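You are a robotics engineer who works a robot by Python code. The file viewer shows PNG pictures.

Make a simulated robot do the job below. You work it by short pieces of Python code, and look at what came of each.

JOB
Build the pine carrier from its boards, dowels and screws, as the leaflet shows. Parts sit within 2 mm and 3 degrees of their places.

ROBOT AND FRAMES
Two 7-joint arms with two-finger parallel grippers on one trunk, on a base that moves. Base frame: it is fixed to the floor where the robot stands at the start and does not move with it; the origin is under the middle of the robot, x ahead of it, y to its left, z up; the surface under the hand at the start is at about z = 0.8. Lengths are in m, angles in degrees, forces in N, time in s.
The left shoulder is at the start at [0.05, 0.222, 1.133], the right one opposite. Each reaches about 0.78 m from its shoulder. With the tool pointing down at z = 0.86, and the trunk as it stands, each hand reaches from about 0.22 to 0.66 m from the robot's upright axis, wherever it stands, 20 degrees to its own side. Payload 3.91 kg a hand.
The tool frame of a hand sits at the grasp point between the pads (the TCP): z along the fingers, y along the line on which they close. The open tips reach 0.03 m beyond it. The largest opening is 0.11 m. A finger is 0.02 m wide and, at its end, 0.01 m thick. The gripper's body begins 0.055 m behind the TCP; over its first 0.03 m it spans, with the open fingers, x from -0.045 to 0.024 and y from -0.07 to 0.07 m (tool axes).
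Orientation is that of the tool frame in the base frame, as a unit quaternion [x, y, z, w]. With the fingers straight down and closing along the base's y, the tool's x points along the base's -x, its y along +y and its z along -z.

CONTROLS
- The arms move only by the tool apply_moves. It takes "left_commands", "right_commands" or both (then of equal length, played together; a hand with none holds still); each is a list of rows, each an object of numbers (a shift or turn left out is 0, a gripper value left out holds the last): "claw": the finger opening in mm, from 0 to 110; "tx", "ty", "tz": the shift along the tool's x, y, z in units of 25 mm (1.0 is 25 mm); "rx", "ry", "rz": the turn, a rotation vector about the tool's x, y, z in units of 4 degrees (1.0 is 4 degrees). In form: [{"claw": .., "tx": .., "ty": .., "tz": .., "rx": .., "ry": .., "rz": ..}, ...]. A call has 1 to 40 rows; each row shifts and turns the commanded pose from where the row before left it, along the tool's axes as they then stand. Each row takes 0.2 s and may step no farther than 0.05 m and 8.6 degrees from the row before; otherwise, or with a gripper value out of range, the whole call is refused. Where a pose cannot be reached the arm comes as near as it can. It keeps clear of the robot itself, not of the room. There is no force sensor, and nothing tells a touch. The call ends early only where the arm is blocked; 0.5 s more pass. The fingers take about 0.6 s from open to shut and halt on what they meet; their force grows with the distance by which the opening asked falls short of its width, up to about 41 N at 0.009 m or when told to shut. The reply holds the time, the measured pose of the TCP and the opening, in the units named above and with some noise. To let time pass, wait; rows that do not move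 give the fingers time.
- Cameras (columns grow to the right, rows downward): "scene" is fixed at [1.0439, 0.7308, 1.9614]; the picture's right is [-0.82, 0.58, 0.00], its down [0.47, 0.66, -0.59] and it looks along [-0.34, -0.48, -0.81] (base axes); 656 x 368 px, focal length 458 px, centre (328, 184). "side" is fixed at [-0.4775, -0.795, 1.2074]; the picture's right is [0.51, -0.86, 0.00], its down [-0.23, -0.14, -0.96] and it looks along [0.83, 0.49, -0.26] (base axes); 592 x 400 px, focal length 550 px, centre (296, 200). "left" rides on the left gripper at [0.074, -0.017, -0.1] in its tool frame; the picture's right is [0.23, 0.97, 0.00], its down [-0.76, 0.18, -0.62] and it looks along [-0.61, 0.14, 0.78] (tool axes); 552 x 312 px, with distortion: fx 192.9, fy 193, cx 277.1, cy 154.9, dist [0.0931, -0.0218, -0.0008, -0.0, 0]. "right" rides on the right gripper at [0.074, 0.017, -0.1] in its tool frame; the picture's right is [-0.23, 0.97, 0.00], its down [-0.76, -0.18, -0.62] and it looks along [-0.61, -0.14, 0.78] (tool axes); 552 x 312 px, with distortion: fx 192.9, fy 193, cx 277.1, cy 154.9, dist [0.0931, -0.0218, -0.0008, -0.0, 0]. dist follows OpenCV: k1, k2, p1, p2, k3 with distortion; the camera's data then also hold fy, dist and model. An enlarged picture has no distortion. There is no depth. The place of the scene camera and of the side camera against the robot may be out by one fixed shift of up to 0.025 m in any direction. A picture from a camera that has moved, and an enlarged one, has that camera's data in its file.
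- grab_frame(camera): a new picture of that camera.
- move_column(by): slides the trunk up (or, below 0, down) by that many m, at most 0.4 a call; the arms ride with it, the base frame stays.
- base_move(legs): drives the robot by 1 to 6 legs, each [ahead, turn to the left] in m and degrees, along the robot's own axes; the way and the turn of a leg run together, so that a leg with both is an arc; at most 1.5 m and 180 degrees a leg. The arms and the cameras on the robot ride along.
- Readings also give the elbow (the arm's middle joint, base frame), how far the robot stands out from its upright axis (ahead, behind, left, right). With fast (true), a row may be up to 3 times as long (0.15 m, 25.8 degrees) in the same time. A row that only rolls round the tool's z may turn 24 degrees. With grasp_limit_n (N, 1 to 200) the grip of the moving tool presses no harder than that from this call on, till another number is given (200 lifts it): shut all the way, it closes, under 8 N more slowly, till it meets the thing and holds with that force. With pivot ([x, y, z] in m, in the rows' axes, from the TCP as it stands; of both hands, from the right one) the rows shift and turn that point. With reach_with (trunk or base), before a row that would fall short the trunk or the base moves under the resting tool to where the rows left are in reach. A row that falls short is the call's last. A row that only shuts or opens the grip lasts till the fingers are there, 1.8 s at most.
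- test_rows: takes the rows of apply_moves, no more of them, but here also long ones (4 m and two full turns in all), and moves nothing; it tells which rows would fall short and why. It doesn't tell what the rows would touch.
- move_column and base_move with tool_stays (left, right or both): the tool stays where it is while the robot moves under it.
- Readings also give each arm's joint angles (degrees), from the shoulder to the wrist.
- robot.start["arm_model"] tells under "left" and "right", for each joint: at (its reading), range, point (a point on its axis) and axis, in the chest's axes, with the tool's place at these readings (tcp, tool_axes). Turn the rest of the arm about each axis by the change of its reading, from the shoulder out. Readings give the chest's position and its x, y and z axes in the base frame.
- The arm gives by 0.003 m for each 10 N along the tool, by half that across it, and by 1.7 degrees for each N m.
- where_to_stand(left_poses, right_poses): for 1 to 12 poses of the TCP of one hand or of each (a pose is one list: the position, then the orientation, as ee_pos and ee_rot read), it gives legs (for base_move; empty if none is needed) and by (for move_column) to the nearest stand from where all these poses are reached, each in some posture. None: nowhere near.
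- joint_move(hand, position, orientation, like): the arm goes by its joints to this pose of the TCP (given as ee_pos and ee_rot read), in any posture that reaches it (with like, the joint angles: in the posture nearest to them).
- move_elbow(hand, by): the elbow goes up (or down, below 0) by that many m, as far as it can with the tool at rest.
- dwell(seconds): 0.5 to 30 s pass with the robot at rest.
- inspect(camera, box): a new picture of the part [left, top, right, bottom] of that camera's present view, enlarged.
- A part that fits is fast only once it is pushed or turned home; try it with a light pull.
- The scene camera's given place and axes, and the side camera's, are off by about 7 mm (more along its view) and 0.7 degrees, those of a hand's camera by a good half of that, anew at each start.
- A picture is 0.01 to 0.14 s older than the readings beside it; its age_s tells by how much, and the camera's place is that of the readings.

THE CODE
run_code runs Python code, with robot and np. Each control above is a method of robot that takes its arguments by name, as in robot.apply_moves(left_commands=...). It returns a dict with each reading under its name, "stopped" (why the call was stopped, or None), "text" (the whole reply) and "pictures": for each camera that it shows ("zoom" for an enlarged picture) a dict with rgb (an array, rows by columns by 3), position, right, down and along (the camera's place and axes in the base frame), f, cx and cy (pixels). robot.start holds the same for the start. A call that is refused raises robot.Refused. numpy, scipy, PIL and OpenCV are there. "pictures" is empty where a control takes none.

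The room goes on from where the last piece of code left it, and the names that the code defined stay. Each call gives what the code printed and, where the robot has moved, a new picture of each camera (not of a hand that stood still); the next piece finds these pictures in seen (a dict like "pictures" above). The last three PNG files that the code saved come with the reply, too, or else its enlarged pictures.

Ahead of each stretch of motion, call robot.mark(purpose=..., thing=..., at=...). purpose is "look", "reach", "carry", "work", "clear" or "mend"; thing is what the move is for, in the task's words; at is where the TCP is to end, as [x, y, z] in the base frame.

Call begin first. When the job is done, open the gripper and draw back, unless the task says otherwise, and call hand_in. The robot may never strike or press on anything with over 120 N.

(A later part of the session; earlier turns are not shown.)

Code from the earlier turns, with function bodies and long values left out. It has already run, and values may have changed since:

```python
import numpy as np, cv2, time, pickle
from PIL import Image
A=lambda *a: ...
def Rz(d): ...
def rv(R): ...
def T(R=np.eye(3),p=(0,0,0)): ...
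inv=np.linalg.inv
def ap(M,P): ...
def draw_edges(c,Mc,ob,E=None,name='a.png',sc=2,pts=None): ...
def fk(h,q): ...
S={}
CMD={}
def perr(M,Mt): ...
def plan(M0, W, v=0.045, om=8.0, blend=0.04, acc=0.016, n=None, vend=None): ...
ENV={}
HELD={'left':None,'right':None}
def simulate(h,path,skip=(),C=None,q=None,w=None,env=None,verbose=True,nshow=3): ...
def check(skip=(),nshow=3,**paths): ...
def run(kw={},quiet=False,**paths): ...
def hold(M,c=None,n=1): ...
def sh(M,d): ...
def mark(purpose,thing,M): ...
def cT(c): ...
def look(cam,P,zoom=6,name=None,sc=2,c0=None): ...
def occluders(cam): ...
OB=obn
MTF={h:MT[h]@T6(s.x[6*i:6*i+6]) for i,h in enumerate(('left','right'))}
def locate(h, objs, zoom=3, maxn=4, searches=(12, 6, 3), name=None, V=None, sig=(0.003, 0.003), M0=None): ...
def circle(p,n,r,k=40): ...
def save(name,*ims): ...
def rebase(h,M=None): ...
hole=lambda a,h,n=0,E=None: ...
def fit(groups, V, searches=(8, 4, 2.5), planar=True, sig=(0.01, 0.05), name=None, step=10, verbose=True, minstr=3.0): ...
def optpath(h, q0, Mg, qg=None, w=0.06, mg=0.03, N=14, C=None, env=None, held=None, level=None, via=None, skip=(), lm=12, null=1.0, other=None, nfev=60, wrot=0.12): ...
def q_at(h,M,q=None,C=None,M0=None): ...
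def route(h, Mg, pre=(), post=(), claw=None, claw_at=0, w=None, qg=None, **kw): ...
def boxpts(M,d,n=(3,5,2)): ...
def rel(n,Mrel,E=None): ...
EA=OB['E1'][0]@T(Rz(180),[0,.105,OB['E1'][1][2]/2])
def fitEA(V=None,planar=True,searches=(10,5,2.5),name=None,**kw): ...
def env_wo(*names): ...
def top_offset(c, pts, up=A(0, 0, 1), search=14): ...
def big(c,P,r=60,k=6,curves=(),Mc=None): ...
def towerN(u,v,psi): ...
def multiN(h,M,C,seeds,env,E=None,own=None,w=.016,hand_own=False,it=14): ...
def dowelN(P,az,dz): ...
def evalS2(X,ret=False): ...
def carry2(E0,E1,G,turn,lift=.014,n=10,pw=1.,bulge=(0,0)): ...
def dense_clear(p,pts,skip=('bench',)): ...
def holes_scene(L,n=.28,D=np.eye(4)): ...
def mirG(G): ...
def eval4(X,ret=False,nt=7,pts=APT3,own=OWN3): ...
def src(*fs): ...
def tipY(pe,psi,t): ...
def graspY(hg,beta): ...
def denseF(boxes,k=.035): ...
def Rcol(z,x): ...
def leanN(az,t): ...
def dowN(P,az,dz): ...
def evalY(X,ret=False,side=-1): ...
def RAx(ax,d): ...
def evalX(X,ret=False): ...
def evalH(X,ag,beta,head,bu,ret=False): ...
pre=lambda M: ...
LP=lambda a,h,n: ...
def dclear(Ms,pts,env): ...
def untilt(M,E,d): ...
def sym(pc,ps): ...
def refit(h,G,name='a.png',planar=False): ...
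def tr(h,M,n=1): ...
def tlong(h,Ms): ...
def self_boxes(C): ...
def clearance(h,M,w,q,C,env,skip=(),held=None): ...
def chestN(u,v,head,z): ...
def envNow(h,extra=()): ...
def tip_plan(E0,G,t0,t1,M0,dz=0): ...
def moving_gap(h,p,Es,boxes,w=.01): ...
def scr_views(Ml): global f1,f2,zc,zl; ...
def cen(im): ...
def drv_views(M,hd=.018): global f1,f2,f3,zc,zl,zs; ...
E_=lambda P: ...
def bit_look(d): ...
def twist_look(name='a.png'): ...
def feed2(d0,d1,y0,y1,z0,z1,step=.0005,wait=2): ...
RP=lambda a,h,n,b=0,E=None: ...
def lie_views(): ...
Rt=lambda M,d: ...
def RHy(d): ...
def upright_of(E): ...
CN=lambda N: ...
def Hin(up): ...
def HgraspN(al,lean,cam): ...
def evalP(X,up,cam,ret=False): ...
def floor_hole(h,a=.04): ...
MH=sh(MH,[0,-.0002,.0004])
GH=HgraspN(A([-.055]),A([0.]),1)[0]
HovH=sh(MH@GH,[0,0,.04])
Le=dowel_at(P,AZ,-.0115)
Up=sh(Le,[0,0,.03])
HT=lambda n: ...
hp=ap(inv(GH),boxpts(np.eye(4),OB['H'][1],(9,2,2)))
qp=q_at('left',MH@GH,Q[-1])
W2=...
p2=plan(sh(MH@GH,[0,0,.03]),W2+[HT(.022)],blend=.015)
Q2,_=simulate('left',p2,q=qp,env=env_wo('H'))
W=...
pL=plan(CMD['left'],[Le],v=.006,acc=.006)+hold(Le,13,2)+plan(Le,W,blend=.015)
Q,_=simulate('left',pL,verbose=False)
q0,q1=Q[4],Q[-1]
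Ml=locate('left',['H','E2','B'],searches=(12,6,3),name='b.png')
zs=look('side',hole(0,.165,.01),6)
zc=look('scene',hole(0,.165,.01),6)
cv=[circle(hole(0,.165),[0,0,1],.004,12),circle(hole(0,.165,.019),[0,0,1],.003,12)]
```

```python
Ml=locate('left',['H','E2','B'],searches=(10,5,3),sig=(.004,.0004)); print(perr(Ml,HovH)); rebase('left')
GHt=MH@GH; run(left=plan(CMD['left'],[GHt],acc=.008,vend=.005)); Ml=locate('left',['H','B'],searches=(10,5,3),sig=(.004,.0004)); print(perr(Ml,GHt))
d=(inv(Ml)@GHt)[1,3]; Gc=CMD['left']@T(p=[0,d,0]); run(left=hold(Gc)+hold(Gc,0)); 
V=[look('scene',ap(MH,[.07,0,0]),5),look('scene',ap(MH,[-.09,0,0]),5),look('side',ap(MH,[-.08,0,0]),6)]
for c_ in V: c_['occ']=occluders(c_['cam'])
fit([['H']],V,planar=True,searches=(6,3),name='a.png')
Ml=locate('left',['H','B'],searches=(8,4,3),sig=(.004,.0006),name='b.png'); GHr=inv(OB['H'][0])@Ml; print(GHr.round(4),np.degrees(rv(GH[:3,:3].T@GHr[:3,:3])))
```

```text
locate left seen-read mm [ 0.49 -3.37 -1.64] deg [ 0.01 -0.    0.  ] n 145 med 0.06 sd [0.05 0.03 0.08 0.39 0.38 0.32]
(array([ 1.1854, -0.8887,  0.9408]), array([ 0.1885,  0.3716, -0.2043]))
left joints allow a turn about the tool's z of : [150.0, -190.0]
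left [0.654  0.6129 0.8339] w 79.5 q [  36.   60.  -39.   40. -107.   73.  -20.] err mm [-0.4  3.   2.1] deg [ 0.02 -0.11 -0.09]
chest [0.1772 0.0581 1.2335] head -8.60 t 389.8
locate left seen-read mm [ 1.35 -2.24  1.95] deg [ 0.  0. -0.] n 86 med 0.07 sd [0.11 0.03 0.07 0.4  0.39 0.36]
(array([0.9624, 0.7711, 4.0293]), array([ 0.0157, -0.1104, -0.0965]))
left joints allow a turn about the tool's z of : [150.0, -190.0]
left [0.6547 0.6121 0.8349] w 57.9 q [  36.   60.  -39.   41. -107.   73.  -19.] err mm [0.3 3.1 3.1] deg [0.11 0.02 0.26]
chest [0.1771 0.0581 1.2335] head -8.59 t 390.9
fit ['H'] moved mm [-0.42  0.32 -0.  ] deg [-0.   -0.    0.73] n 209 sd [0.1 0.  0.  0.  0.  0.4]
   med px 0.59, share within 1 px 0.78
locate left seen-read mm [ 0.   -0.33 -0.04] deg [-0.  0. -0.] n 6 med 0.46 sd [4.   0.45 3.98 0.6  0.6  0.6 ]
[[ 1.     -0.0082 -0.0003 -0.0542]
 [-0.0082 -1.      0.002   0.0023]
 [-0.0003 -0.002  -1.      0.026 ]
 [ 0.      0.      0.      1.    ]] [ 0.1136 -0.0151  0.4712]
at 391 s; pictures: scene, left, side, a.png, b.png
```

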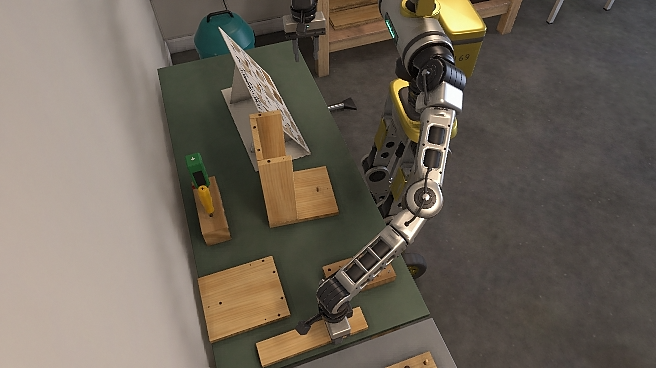

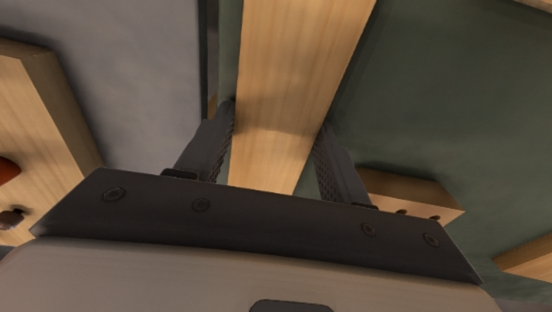

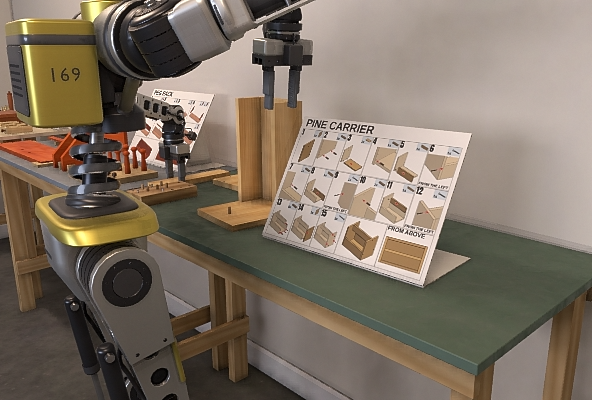

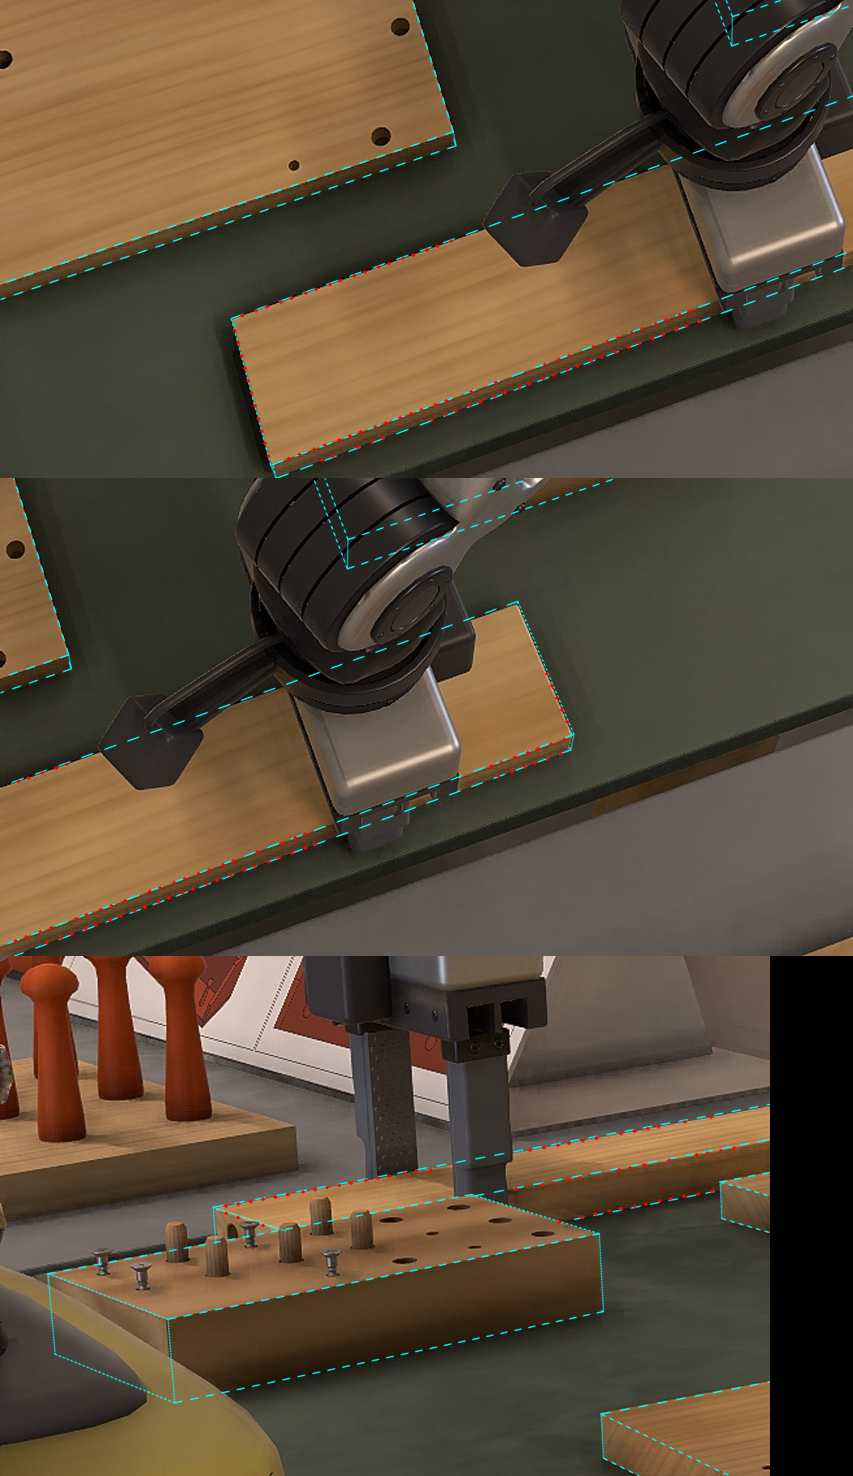

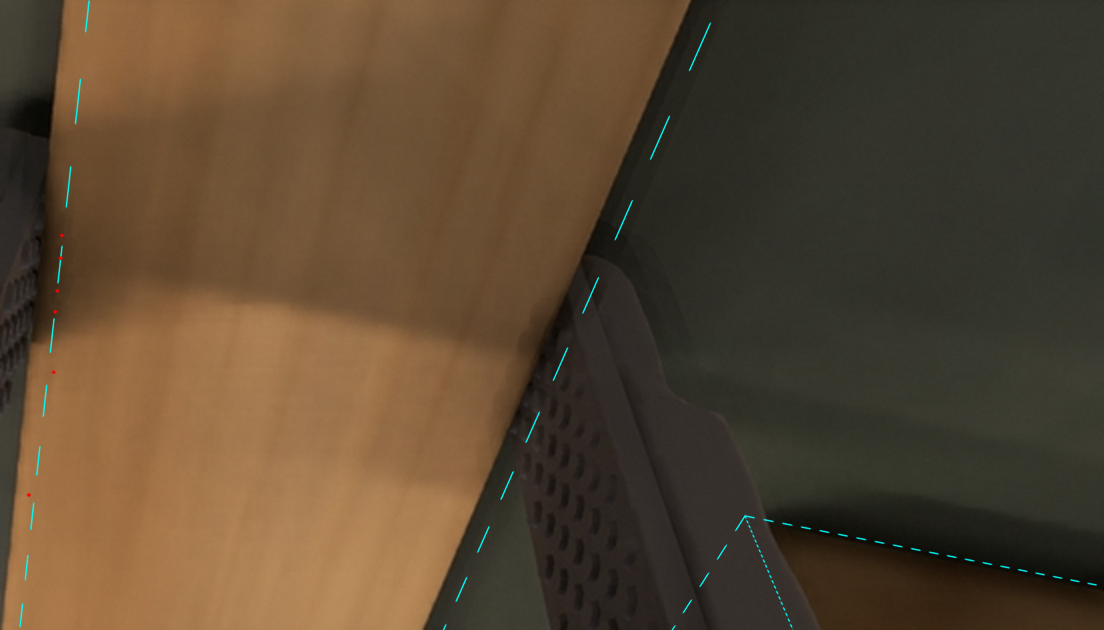

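```python
Ml=locate('left',['H'],searches=(16,8,3),sig=(.002,.003),M0=sh(S['left'],[.0006,-.0024,0])); GHr=inv(OB['H'][0])@Ml; print(GHr.round(4),np.degrees(rv(GH[:3,:3].T@GHr[:3,:3])))
rebase('left',sh(S['left'],[.0006,-.0024,-.0005])); ENV.pop('H'); hp=ap(inv(GHr),boxpts(np.eye(4),OB['H'][1],(9,2,2))); HELD['left']=hp
HT=lambda n:EA@T(p=[0,0,n])@Hin(1)@GHr
W=route('left',HT(.05),pre=[sh(CMD['left'],[0,0,.03])],post=[HT(.027)],qg=[-2,51,-21,91,-36,75,-108],mg=.035)
pL=plan(CMD['left'],W,blend=.012,acc=.012,vend=.008); check(left=pL,nshow=5,skip=(('held','bench'),('tip','bench')))
print(dclear([m for m,_ in pL[2:]],ap(inv(GHr),denseF([(np.eye(4),OB['H'][1])],.012)),ENV))
save('a.png',draw_edges(S['leftV'][0],Ml@MTF['left'],OB,S['leftV'][0]['E'],None,2))
```

```text
locate left seen-read mm [ 0.   -0.34  0.81] deg [-0.    0.02  0.04] n 49 med 0.04 sd [2.   0.08 0.12 3.   2.52 1.04]
[[ 1.     -0.0075 -0.0007 -0.0536]
 [-0.0075 -1.      0.0019 -0.0001]
 [-0.0007 -0.0019 -1.      0.0269]
 [ 0.      0.      0.      1.    ]] [ 0.111  -0.039   0.4308]
optpath left costs [0.873] len 0.53 q end [  -1.   55.  -24.   92.  -32.   73. -110.]
left 30 rows; ik err 0.0 mm; limit margin (33, 6, 15); q end [   4.   56.  -33.   88.  -28.   72. -116.] clear [(-8, 'held', 'S2', 12), (-2, 'held', 'F', 13), (13, 'held', 'd3', 29), (26, 'body', 'S2', 28), (27, 'held', 'E1', 29)]
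arm gap (0.295, 'tip', 'tip', 27)
test_rows: every row is in reach 
[(-8, 'F'), (-7, 'S2'), (8, 'd3'), (27, 'E1')]
at 391 s; pictures: scene, side, a.png
```

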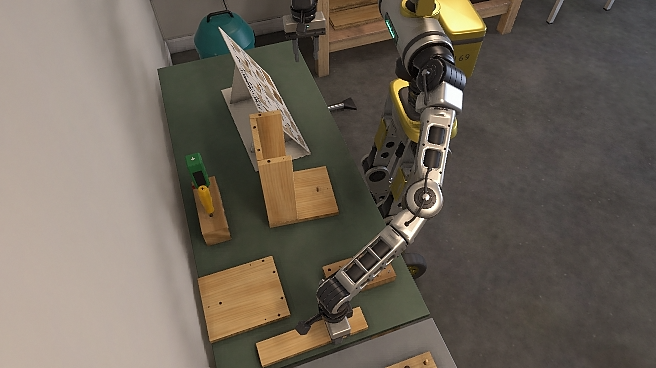

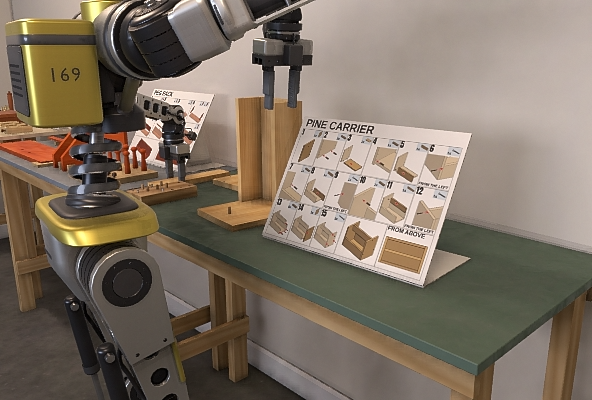

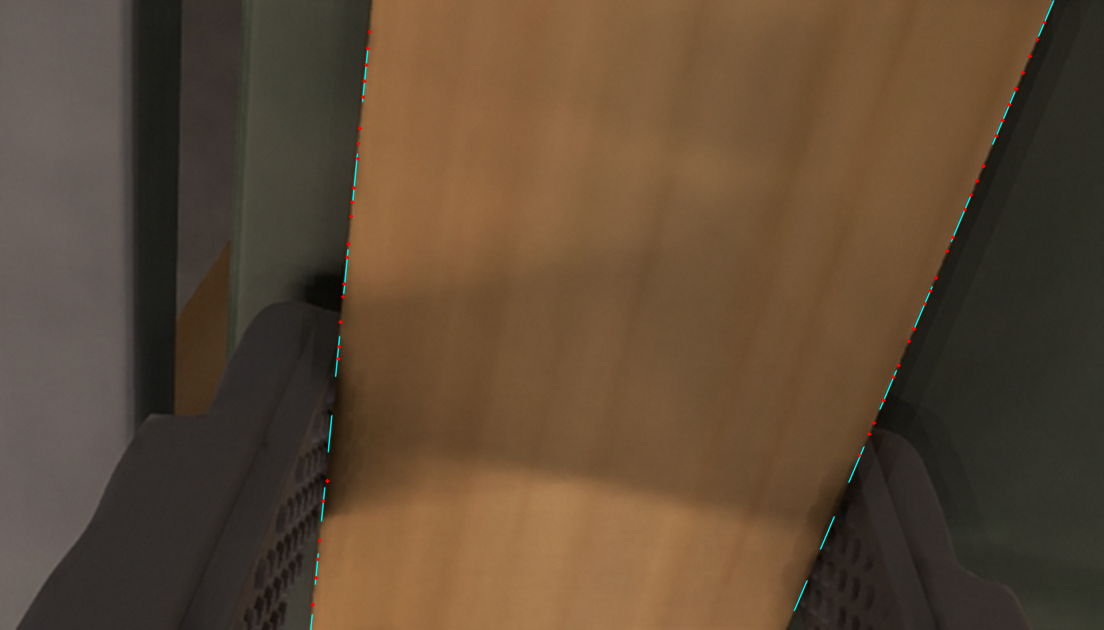

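```python
mid=sh(HT(.065),EA[:3,0]*.13)
W=route('left',mid,pre=[sh(CMD['left'],[0,0,.03])],post=[sh(HT(.042),EA[:3,0]*.012),HT(.027)],qg=[-10,65,-12,100,-30,70,-105],mg=.035)
pL=plan(CMD['left'],W,blend=.015,acc=.012,vend=.008); check(left=pL,nshow=5,skip=(('held','bench'),('tip','bench')))
HP=ap(inv(GHr),denseF([(np.eye(4),OB['H'][1])],.012)); print(dclear([m for m,_ in pL[2:]],HP,ENV))
Q,_=simulate('left',pL,verbose=False)
for (m,c),q in list(zip(pL,Q))[::3]: print(m[:3,3].round(3),m[:3,2].round(2),np.degrees(q).round(),dclear([m],HP,ENV)[:1])
```

```text
optpath left costs [0.024] len 0.34 q end [  -4.   47.    6.   74.  -44.  103. -101.]
left 25 rows; ik err 0.0 mm; limit margin (12, 6, 7); q end [ -6.  35.  -2.  88. -54.  87. -99.] clear [(13, 'held', 'd3', 24), (26, 'body', 'S2', 23), (27, 'held', 'E1', 24), (34, 'finger', 'block', 0), (35, 'held', 'pins', 3)]
arm gap (0.304, 'tip', 'tip', 24)
test_rows: every row is in reach 
[(8, 'd3'), (27, 'E1'), (35, 'pins'), (36, 'block')]
[0.655 0.61  0.846] [-0.  0. -1.] [  36.   62.  -39.   45. -106.   74.  -17.] [(10, 'bench')]
[0.67  0.583 0.895] [-0.04 -0.24 -0.97] [  47.   59.  -37.   35. -102.   89.  -32.] [(35, 'pins')]
[0.674 0.518 0.931] [-0.09 -0.54 -0.84] [ 50.  56. -33.  32. -92. 102. -42.] [(36, 'pins')]
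[0.654 0.455 0.957] [-0.05 -0.75 -0.66] [ 31.  61. -20.  53. -72. 101. -45.] [(36, 'pins')]
[0.628 0.413 0.964] [-0.04 -0.89 -0.46] [ 16.  60. -10.  62. -58.  99. -60.] [(40, 'pins')]
[0.598 0.382 0.964] [-0.06 -0.97 -0.25] [  5.  55.  -2.  68. -51. 100. -79.] [(38, 'S2')]
[0.563 0.353 0.966] [-0.1  -0.99 -0.04] [ -3.  48.   5.  73. -45. 103. -97.] [(60, 'S2')]
[0.545 0.257 0.949] [-0.11 -0.99 -0.  ] [ -6.  40.   2.  87. -50.  91. -98.] [(39, 'd3')]
[0.54  0.218 0.929] [-0.11 -0.99 -0.  ] [ -6.  35.  -2.  88. -54.  87. -99.] [(8, 'd3')]
at 391 s; pictures: scene, side
```

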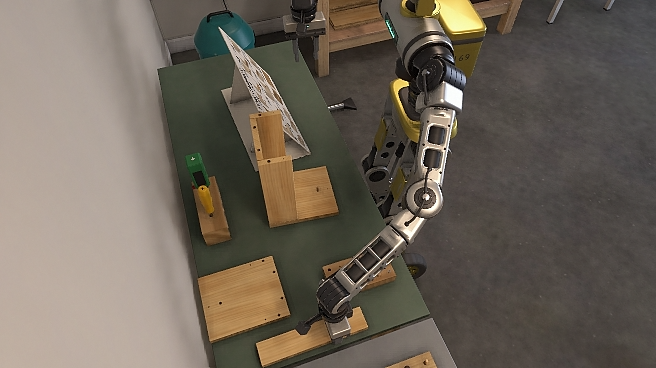

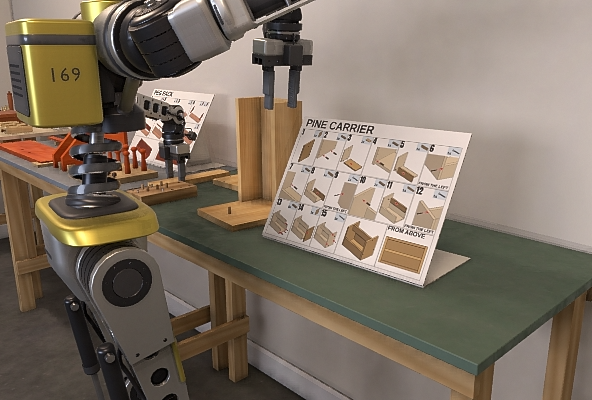

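```python
mark('carry','handle',HT(.01)); run(left=pL)
Ml=locate('left',['E1','S1','S2','F'],searches=(14,6,3)); print(perr(Ml,HT(.027)))
H_in=Hin(1); HPTS=A([[0,.165,0],[0,.196,0],[0,.165,.28]])
def fit_H(M0,searches=(10,5,2.5),hand=None):
    OB['H']=(M0,OB['H'][1]); print('start',(ap(rel('H',H_in),HPTS)*1e3).round(2).tolist())
    V=[look('side',hole(0,.18,.06)),look('side',hole(0,.18,.25)),look('scene',hole(0,.18,.04)),look('scene',hole(0,.18,.25))]
    for c in V: c['occ']=occluders(c['cam'])
    fit([['H']],V,planar=False,searches=searches); D=rel('H',H_in); print('holes',(ap(D,HPTS)*1e3).round(2).tolist(),'rot',np.degrees(rv(D[:3,:3])).round(2),[sum(len(e[2]) for e in c['E']) for c in V])
    ims=[draw_edges(c,cT(c),OB,c['E'],None,1.5)[:550,150:800] for c in V]; save('a.png',np.hstack(ims[:2]),np.hstack(ims[2:])); return D
D=fit_H(Ml@inv(GHr))
```

```text
left joints allow a turn about the tool's z of : [80.0, -300.0]
left [0.5363 0.2207 0.9283] w 57.9 q [ -6.  34.  -0.  88. -56.  89. -99.] err mm [-3.9  2.9 -0.5] deg [ 0.06 -0.14 -0.11]
chest [0.1771 0.0581 1.2338] head -8.60 t 396.3
locate left seen-read mm [ 0.96 -4.04 -3.85] deg [ 0.01 -0.06  0.16] n 139 med 0.13 sd [0.18 0.41 0.58 2.12 1.08 1.96]
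(array([-2.9249, -1.1224, -4.3166]), array([ 0.0725, -0.2024,  0.0466]))
start [[-1.29, 167.47, 22.69], [-1.32, 198.47, 22.59], [-1.76, 168.41, 302.69]]
fit ['H'] moved mm [-0.44  2.75  1.94] deg [ 0.33 -0.14  1.77] n 282 sd [0.1 0.1 0.1 1.3 0.9 1.1]
   med px 0.41, share within 1 px 0.87
holes [[2.72, 167.99, 24.66], [1.74, 198.97, 24.5], [0.55, 169.41, 304.65]] rot [-0.3  -0.44  1.81] [69, 86, 30, 97]
at 396 s; pictures: scene, left, side, a.png
```

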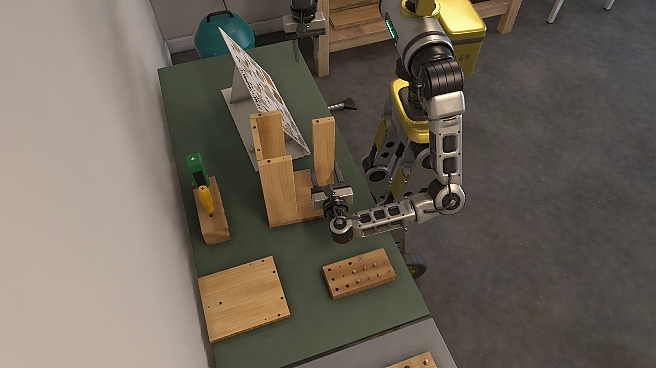

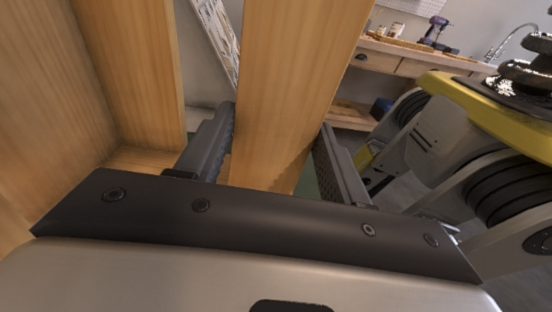

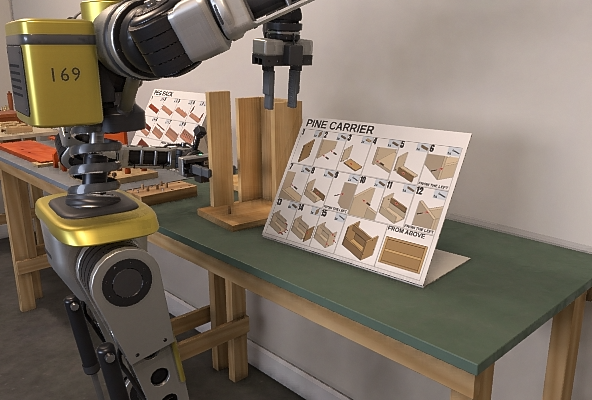

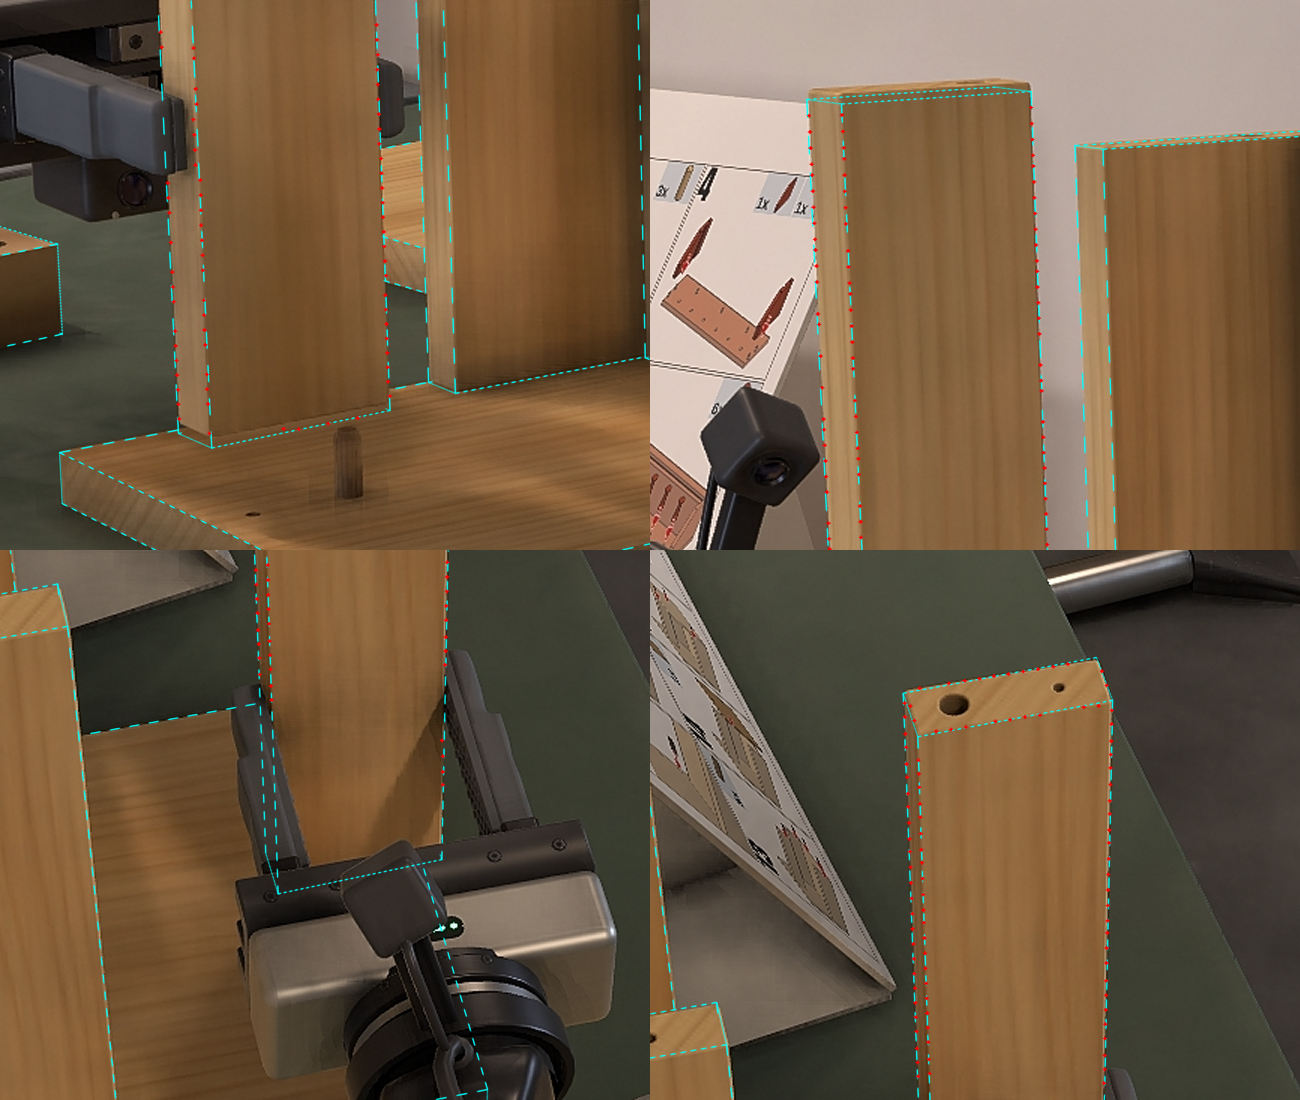

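```python
D=fit_H(sh(S['left'],[0,-.0012,.001])@inv(GHr),searches=(6,3,2))
ED=EA@D; top=ap(ED,[0,.1805,.28]); zs=look('side',top); o=top_offset(zs,ap(ED,[[.008,.1805+t,.28] for t in np.linspace(-.022,.022,20)])); print('top offset',np.median(o)*1e3,len(o))
nt=ap(D,[0,.18,.28])[2]+np.median(o); holes_scene([(0.002,.168,.004),(0.002,.199,.0014)],n=nt); holes_scene([(.082,.028,.004),(-.082,.028,.004),(.082,.064,.0014),(-.082,.064,.0014),(.04,.008,.004),(-.04,.008,.004)])
im=np.array(Image.open('a.png')); z=look('side',hole(0,.175,.025)); cv=[circle(hole(0,.165,.019),[0,0,1],.003,10),ap(ED,[[a,h_,0] for a in (-.009,.009) for h_ in (.1515,.165,.2095)])]
save('b.png',big(z,hole(0,.18,.022),90,6,cv)[0])
```

```text
start [[1.34, 168.91, 27.54], [1.4, 199.91, 27.47], [0.98, 169.55, 307.54]]
fit ['H'] moved mm [ 0.62  0.05 -0.49] deg [-0.06  0.06  2.2 ] n 252 sd [0.  0.1 0.  0.7 0.5 0.9]
   med px 0.27, share within 1 px 0.90
holes [[1.9, 168.44, 27.03], [0.77, 199.42, 26.99], [1.86, 168.82, 307.03]] rot [-0.08 -0.01  2.09] [64, 87, 24, 77]
top offset 0.09604325998160103 20
(0.002, 0.168) [  2.04 168.55 307.1 ] r 4.15 sc 0.82
(0.002, 0.199) [  2.21 199.49 307.1 ] r 1.40 sc 0.75
(0.082, 0.028) [ 82.97  28.17 280.  ] r 4.10 sc 0.81
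(-0.082, 0.028) [-81.18  28.4  280.  ] r 4.10 sc 0.73
(0.082, 0.064) [ 82.85  64.12 280.  ] r 1.45 sc 0.88
(-0.082, 0.064) [-81.29  64.34 280.  ] r 1.40 sc 0.74
(0.04, 0.008) [ 40.8    8.23 280.  ] r 4.10 sc 0.75
(-0.04, 0.008) [-39.09   8.33 280.  ] r 4.10 sc 0.75
at 396 s; pictures: a.png, b.png
```

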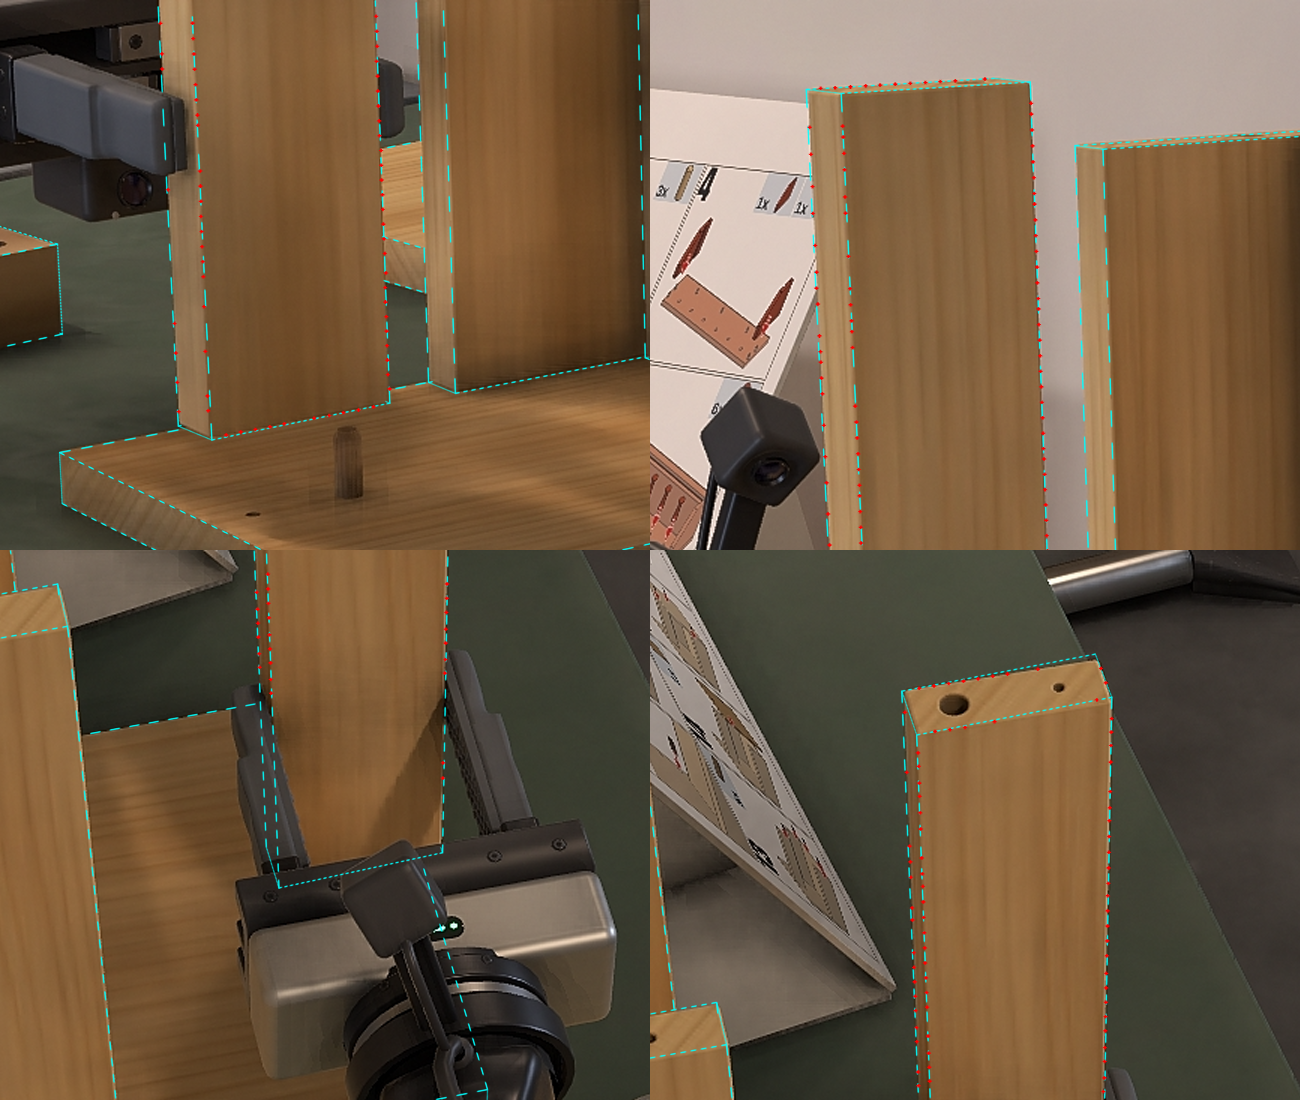

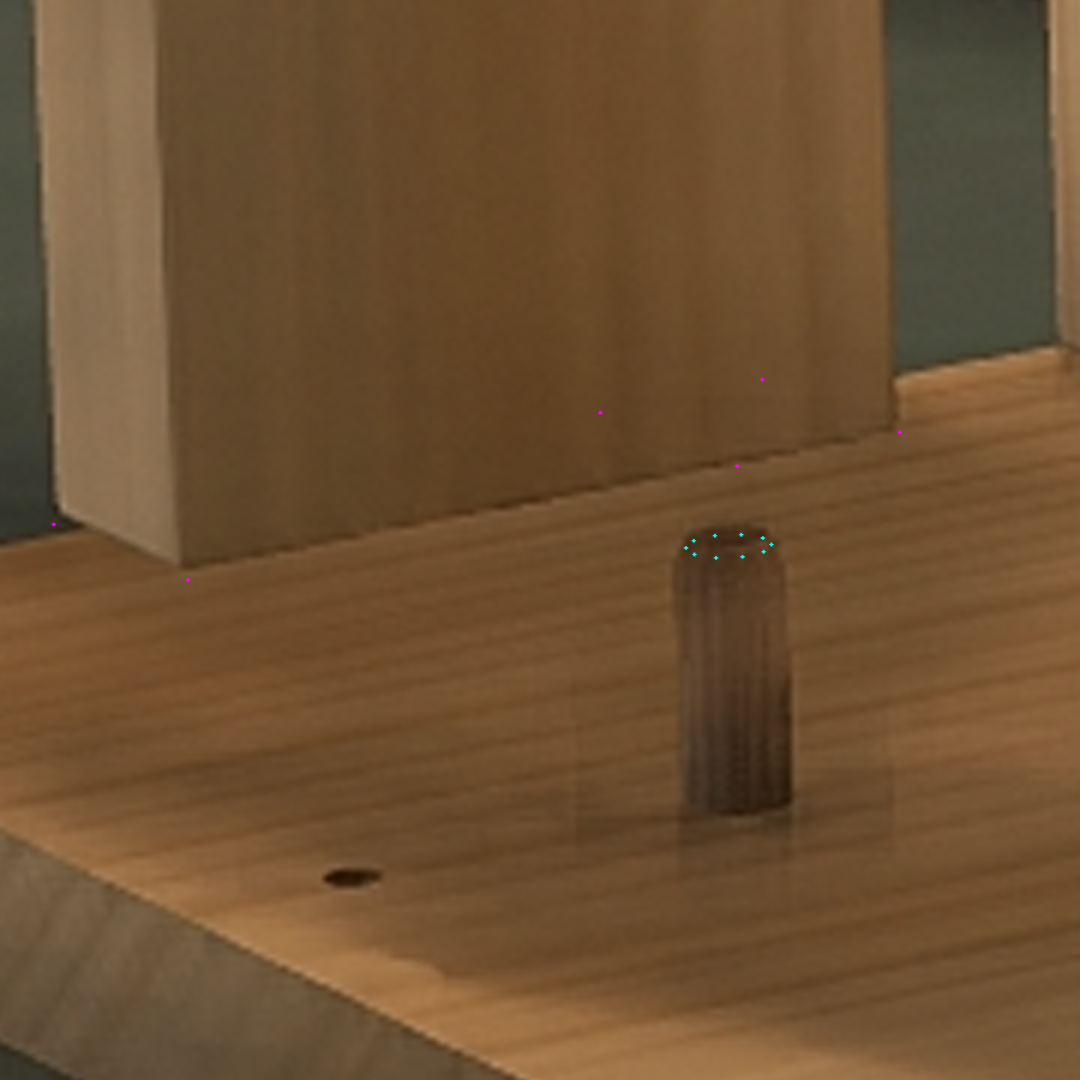

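```python
import subprocess
print(subprocess.run("cd /workdir; ls -la; grep -n '^def ' lib*.py | cut -c1-170",shell=True,capture_output=True,text=True).stdout[:6900])
```

```text
total 80
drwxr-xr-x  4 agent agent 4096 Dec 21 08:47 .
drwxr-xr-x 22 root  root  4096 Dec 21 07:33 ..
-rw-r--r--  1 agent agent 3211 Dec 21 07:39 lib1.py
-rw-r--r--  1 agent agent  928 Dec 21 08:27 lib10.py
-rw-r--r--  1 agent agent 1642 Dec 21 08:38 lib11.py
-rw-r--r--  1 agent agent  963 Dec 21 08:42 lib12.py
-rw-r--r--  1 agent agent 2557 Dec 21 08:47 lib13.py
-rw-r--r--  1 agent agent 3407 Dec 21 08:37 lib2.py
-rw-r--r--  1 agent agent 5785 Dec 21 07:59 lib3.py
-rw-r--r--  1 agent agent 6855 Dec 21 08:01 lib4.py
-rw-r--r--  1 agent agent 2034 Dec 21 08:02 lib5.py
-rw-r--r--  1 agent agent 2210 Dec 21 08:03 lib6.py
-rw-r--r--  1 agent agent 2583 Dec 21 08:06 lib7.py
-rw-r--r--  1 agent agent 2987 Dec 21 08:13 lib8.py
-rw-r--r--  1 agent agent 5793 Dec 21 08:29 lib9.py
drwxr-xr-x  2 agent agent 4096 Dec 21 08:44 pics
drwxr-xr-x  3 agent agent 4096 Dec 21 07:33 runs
lib1.py:8:def unit(v): v=np.array(v,float); return v/np.linalg.norm(v)
lib1.py:9:def RV(v): return Rot.from_rotvec(v).as_matrix()
lib1.py:10:def Rz(d): return RV([0,0,np.radians(d)])
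lib1.py:11:def Rx(d): return RV([np.radians(d),0,0])
lib1.py:12:def Ry(d): return RV([0,np.radians(d),0])
lib1.py:13:def rv(R): return Rot.from_matrix(R).as_rotvec()
lib1.py:14:def T(R=np.eye(3),p=(0,0,0)):
lib1.py:16:def T6(x): return T(RV(x[3:6]),x[:3])
lib1.py:17:def x6(M): return np.r_[M[:3,3],rv(M[:3,:3])]
lib1.py:19:def ap(M,P):
lib1.py:21:def Tcam0(c):
lib1.py:24:def projT(M,c,P):
lib1.py:31:def rayT(M,c,uv):
lib1.py:38:def edge_find(img,pts,nrm,search,half=2,sig=1.0):
lib1.py:51:def box_edges(d):
lib1.py:62:def occluded(o,P,boxes,eps=0.0006):
lib10.py:5:def setEA(M):
lib10.py:10:def towerEA(u,v,psi): return T(Rz(psi+180),[u,v,.8154])@T(p=[0,-.105,0])
lib10.py:11:def asm_views(extra=()):
lib10.py:15:def fitEA(V=None,planar=True,searches=(10,5,2.5),name=None,**kw):
lib10.py:18:def asm_pts(): return np.vstack([boxpts(REL[n],OB[n][1],(3,4,2)) for n in REL])
lib10.py:19:def env_wo(*names): return {k:v for k,v in ENV.items() if k not in names}
lib11.py:2:def find_circle(c,P,n,r0,Mc=None,span=.003,dr=.0008,show=False):
lib11.py:18:def top_offset(c,pts,up=A(0,0,1),search=14):
lib12.py:2:def EA_from(psi,tilt,sg,hand,G,gap=0.0):
lib12.py:6:def keypath(K,sg,G,n=4):
lib12.py:13:def quick(h,Ms,q,C,env,held,w=.016):
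lib13.py:2:def ikN(h,Mt,Q,it=6,avoid=0.0):
lib13.py:15:def apN(M,P): return np.einsum('nij,kj->nki',M[:,:3,:3],P)+M[:,None,:3,3] if P.ndim==2 else np.einsum('nij,nkj->nki',M[:,:3,:3],P)+M[:,None,:3,3]
lib13.py:16:def sdfN(boxes,X): return np.min([sdf(b,X.reshape(-1,3)) for b in boxes],0).reshape(X.shape[:2])
lib13.py:18:def armN(P): return np.stack([P[:,1]+(P[:,3]-P[:,1])*f for f in (.5,.75,1)]+[P[:,3]+(P[:,5]-P[:,3])*f for f in (.2,.4,.6,.8,1)],1)
lib13.py:19:def TN(R,p):
lib13.py:21:def RN(ax,d): return Rot.from_rotvec(np.outer(np.radians(d),ax)).as_matrix()
lib13.py:22:def chestN(u,v,head,z): R=RN([0,0,1],head); return TN(R,np.c_[u+0*head,v+0*head,z+0*head]+R[:,:,0]*.05)
lib13.py:23:def marginN(h,Q): lim=KIN[h]['lim']; return np.degrees(np.minimum(Q-lim[:,0],lim[:,1]-Q))
lib13.py:25:def scoreN(h,M,C,Q,env,w=.016,held=None,it=5,avoid=.5,own=None):
lib2.py:2:def woody(img,uv):
lib2.py:5:def collect_edges(c,Mc,ob,search,step=14,names=None,occ=(),minstr=3.0,skip_bottom=True):
lib2.py:43:def draw_edges(c,Mc,ob,E=None,name='a.png',sc=2,pts=None):
lib3.py:3:def _skew(a): return np.array([[0,-a[2],a[1]],[a[2],0,-a[0]],[-a[1],a[0],0]])
lib3.py:8:def fk(h,q):
lib3.py:15:def _rv(R):
lib3.py:19:def jac(M,P,Ax): return np.vstack([np.cross(Ax,M[:3,3]-P).T,Ax.T*0.25])
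lib3.py:20:def ik(h,Mt,q,it=40,null=None):
lib3.py:35:def chestT(u,v,head,z): return T(Rz(head),[u,v,z])
lib3.py:36:def ori(z,x):
lib3.py:38:def azel(az,el): a,e=np.radians(az),np.radians(el); return A(np.cos(a)*np.cos(e),np.sin(a)*np.cos(e),np.sin(e))
lib3.py:39:def _boxpts(x,y,z,n=(2,2,2)):
lib3.py:41:def hand_pts(h,w):
lib3.py:52:def arm_pts(h,q,C):
lib3.py:56:def sdf(box,P):
lib3.py:59:def aabb(x,y,z): return (T(p=[np.mean(x),np.mean(y),np.mean(z)]),A(x[1]-x[0],y[1]-y[0],z[1]-z[0]))
lib3.py:64:def self_boxes(C):
lib3.py:66:def clearance(h,M,w,q,C,env,skip=(),held=None):
lib3.py:80:def margin(h,q): lim=KIN[h]['lim']; return np.degrees(np.minimum(q-lim[:,0],lim[:,1]-q))
lib3.py:81:def ik_all(h,M,C,n=24,seed=0):
lib3.py:88:def best(h,M,C,env,w=.02,skip=(),k=2,n=24,held=None):
lib3.py:95:def show(nm,h,M,C,env,**kw):
lib3.py:98:def tipT(R,tip,s=0.0): return T(R,A(tip)-R[:,2]*(0.03-s))
lib4.py:3:def upd(r):
lib4.py:14:def perr(M,Mt): return (M[:3,3]-Mt[:3,3])*1e3, np.degrees(rv(M[:3,:3]@Mt[:3,:3].T))
lib4.py:15:def status(hs=('left','right')):
lib4.py:21:def plan(M0,W,v=0.045,om=8.0,blend=0.04,acc=0.016,n=None,vend=None):
lib4.py:51:def to_rows(M0,path):
lib4.py:60:def simulate(h,path,skip=(),C=None,q=None,w=None,env=None,verbose=True,nshow=3):
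lib4.py:72:def arm_gap(pl,Ql,pr,Qr,C=None,wl=.06,wr=.06):
lib4.py:81:def _rows(paths):
lib4.py:86:def check(skip=(),nshow=3,**paths):
lib4.py:92:def run(kw={},quiet=False,**paths):
lib4.py:104:def hold(M,c=None,n=1): return [(M.copy(),c)]+[(M.copy(),None)]*(n-1)
lib4.py:105:def sh(M,d): N=M.copy(); N[:3,3]+=A(d); return N
lib4.py:106:def rot_about(M,R,p): p=A(p); return T(R,p-R@p)@M
lib4.py:107:def mark(purpose,thing,M): robot.mark(purpose=purpose,thing=thing,at=[round(float(a),4) for a in ap(WB,M[:3,3])])
lib4.py:108:def pose7(M): Mb=WB@M; return [float(a) for a in Mb[:3,3]],[float(a) for a in Rot.from_matrix(Mb[:3,:3]).as_quat()]
lib4.py:109:def cT(c): return BW@Tcam0(c)@T6(CC[c['cam']])
lib4.py:111:def full(cam):
lib4.py:115:def look(cam,P,zoom=6,name=None,sc=2,c0=None):
lib5.py:2:def grip_boxes(h,M=None,w=None,pad=0.002):
lib5.py:8:def arm_boxes(h):
lib5.py:14:def occluders(cam):
lib5.py:20:def tiles_for(cam,objs,zoom=3,maxn=6,minpts=6):
lib6.py:4:def cal_unpack(x):
lib6.py:9:def calibrate(x,CAL,searches=(6,3),sig=(.002,.002),ref=False):
lib7.py:2:def edge_res(c,Mc,ob,E):
lib7.py:6:def rob(e): return np.sign(e)*np.sqrt(np.log1p(e*e))
lib7.py:7:def dT(M,d): return T(RV(d[3:])@M[:3,:3],M[:3,3]+d[:3])
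lib7.py:8:def locate(h,objs,zoom=3,maxn=4,searches=(12,6,3),name=None,V=None,sig=(.003,.003),M0=None):
lib7.py:21:def lookt(h,P,zoom=6,M=None):
lib7.py:26:def circle(p,n,r,k=40):
lib7.py:29:def overlay(c,curves,Mc=None,sc=2,name=None,cols=((0,255,255),(255,0,255),(255,255,0),(0,255,0))):
lib7.py:37:def save(name,*ims):
lib8.py:2:def fit(groups,V,searches=(8,4,2.5),planar=True,sig=(.01,.05),name=None,step=10,verbose=True,minstr=3.0):
lib8.py:25:def fview(cam,objs,zoom=None):
lib8.py:30:def setob(n,M): OB[n]=(M,OB[n][1]); ENV.update({n:OB[n]} if n in ENV else {})
lib8.py:31:def yaw(M): return np.degrees(np.arctan2(M[1,0],M[0,0]))
lib8.py:32:def topview(name='a.png',z=.8156,ur=(.3,1.0),vr=(-.45,.7),res=.001,zoom=2.2):
lib9.py:2:def fkN(h,Q):
lib9.py:9:def other_boxes(h,M=None,q=None,w=None):
lib9.py:14:def lite_pts(h,w):
lib9.py:21:def
at 396 s; pictures: none, as the robot has not moved
```

```python
print(S['left'], S['leftq']); print(CMD['left'][:3,3])
M0=OB['H'][0]; 
D=fit_H(M0)
o=holes_scene([(0.002,.1685,.004),(0.002,.1995,.0025)],n=.3073)
o2=holes_scene([(.04,.008,.004),(-.04,.008,.004),(.082,.028,.004),(-.082,.028,.004)],n=.28)
```

```text
[[-0.01   -0.9934 -0.1143  0.5363]
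 [-0.0008  0.1143 -0.9934  0.2207]
 [ 1.     -0.0098 -0.0019  0.9283]
 [ 0.      0.      0.      1.    ]] [-0.1117  0.5952 -0.007   1.5324 -0.9739  1.5499 -1.7279]
[0.5402 0.2177 0.9288]
start [[1.9, 168.44, 27.03], [0.77, 199.42, 26.99], [1.86, 168.82, 307.03]]
fit ['H'] moved mm [ 0.01  0.01 -0.  ] deg [-0.07  0.03 -0.03] n 275 sd [0.1 0.1 0.  0.9 0.6 1.1]
   med px 0.36, share within 1 px 0.87
holes [[1.71, 168.48, 27.02], [0.6, 199.46, 26.99], [2.05, 168.76, 307.02]] rot [-0.06  0.07  2.06] [73, 94, 24, 84]
(0.002, 0.1685) [  2.26 168.51 307.3 ] r 4.10 sc 0.82
(0.002, 0.1995) [  2.28 199.67 307.3 ] r 1.90 sc 0.58
(0.04, 0.008) [ 40.8    8.23 280.  ] r 4.10 sc 0.75
(-0.04, 0.008) [-39.09   8.33 280.  ] r 4.10 sc 0.76
(0.082, 0.028) [ 82.97  28.17 280.  ] r 4.10 sc 0.81
(-0.082, 0.028) [-81.18  28.4  280.  ] r 4.10 sc 0.73
at 396 s; pictures: a.png
```

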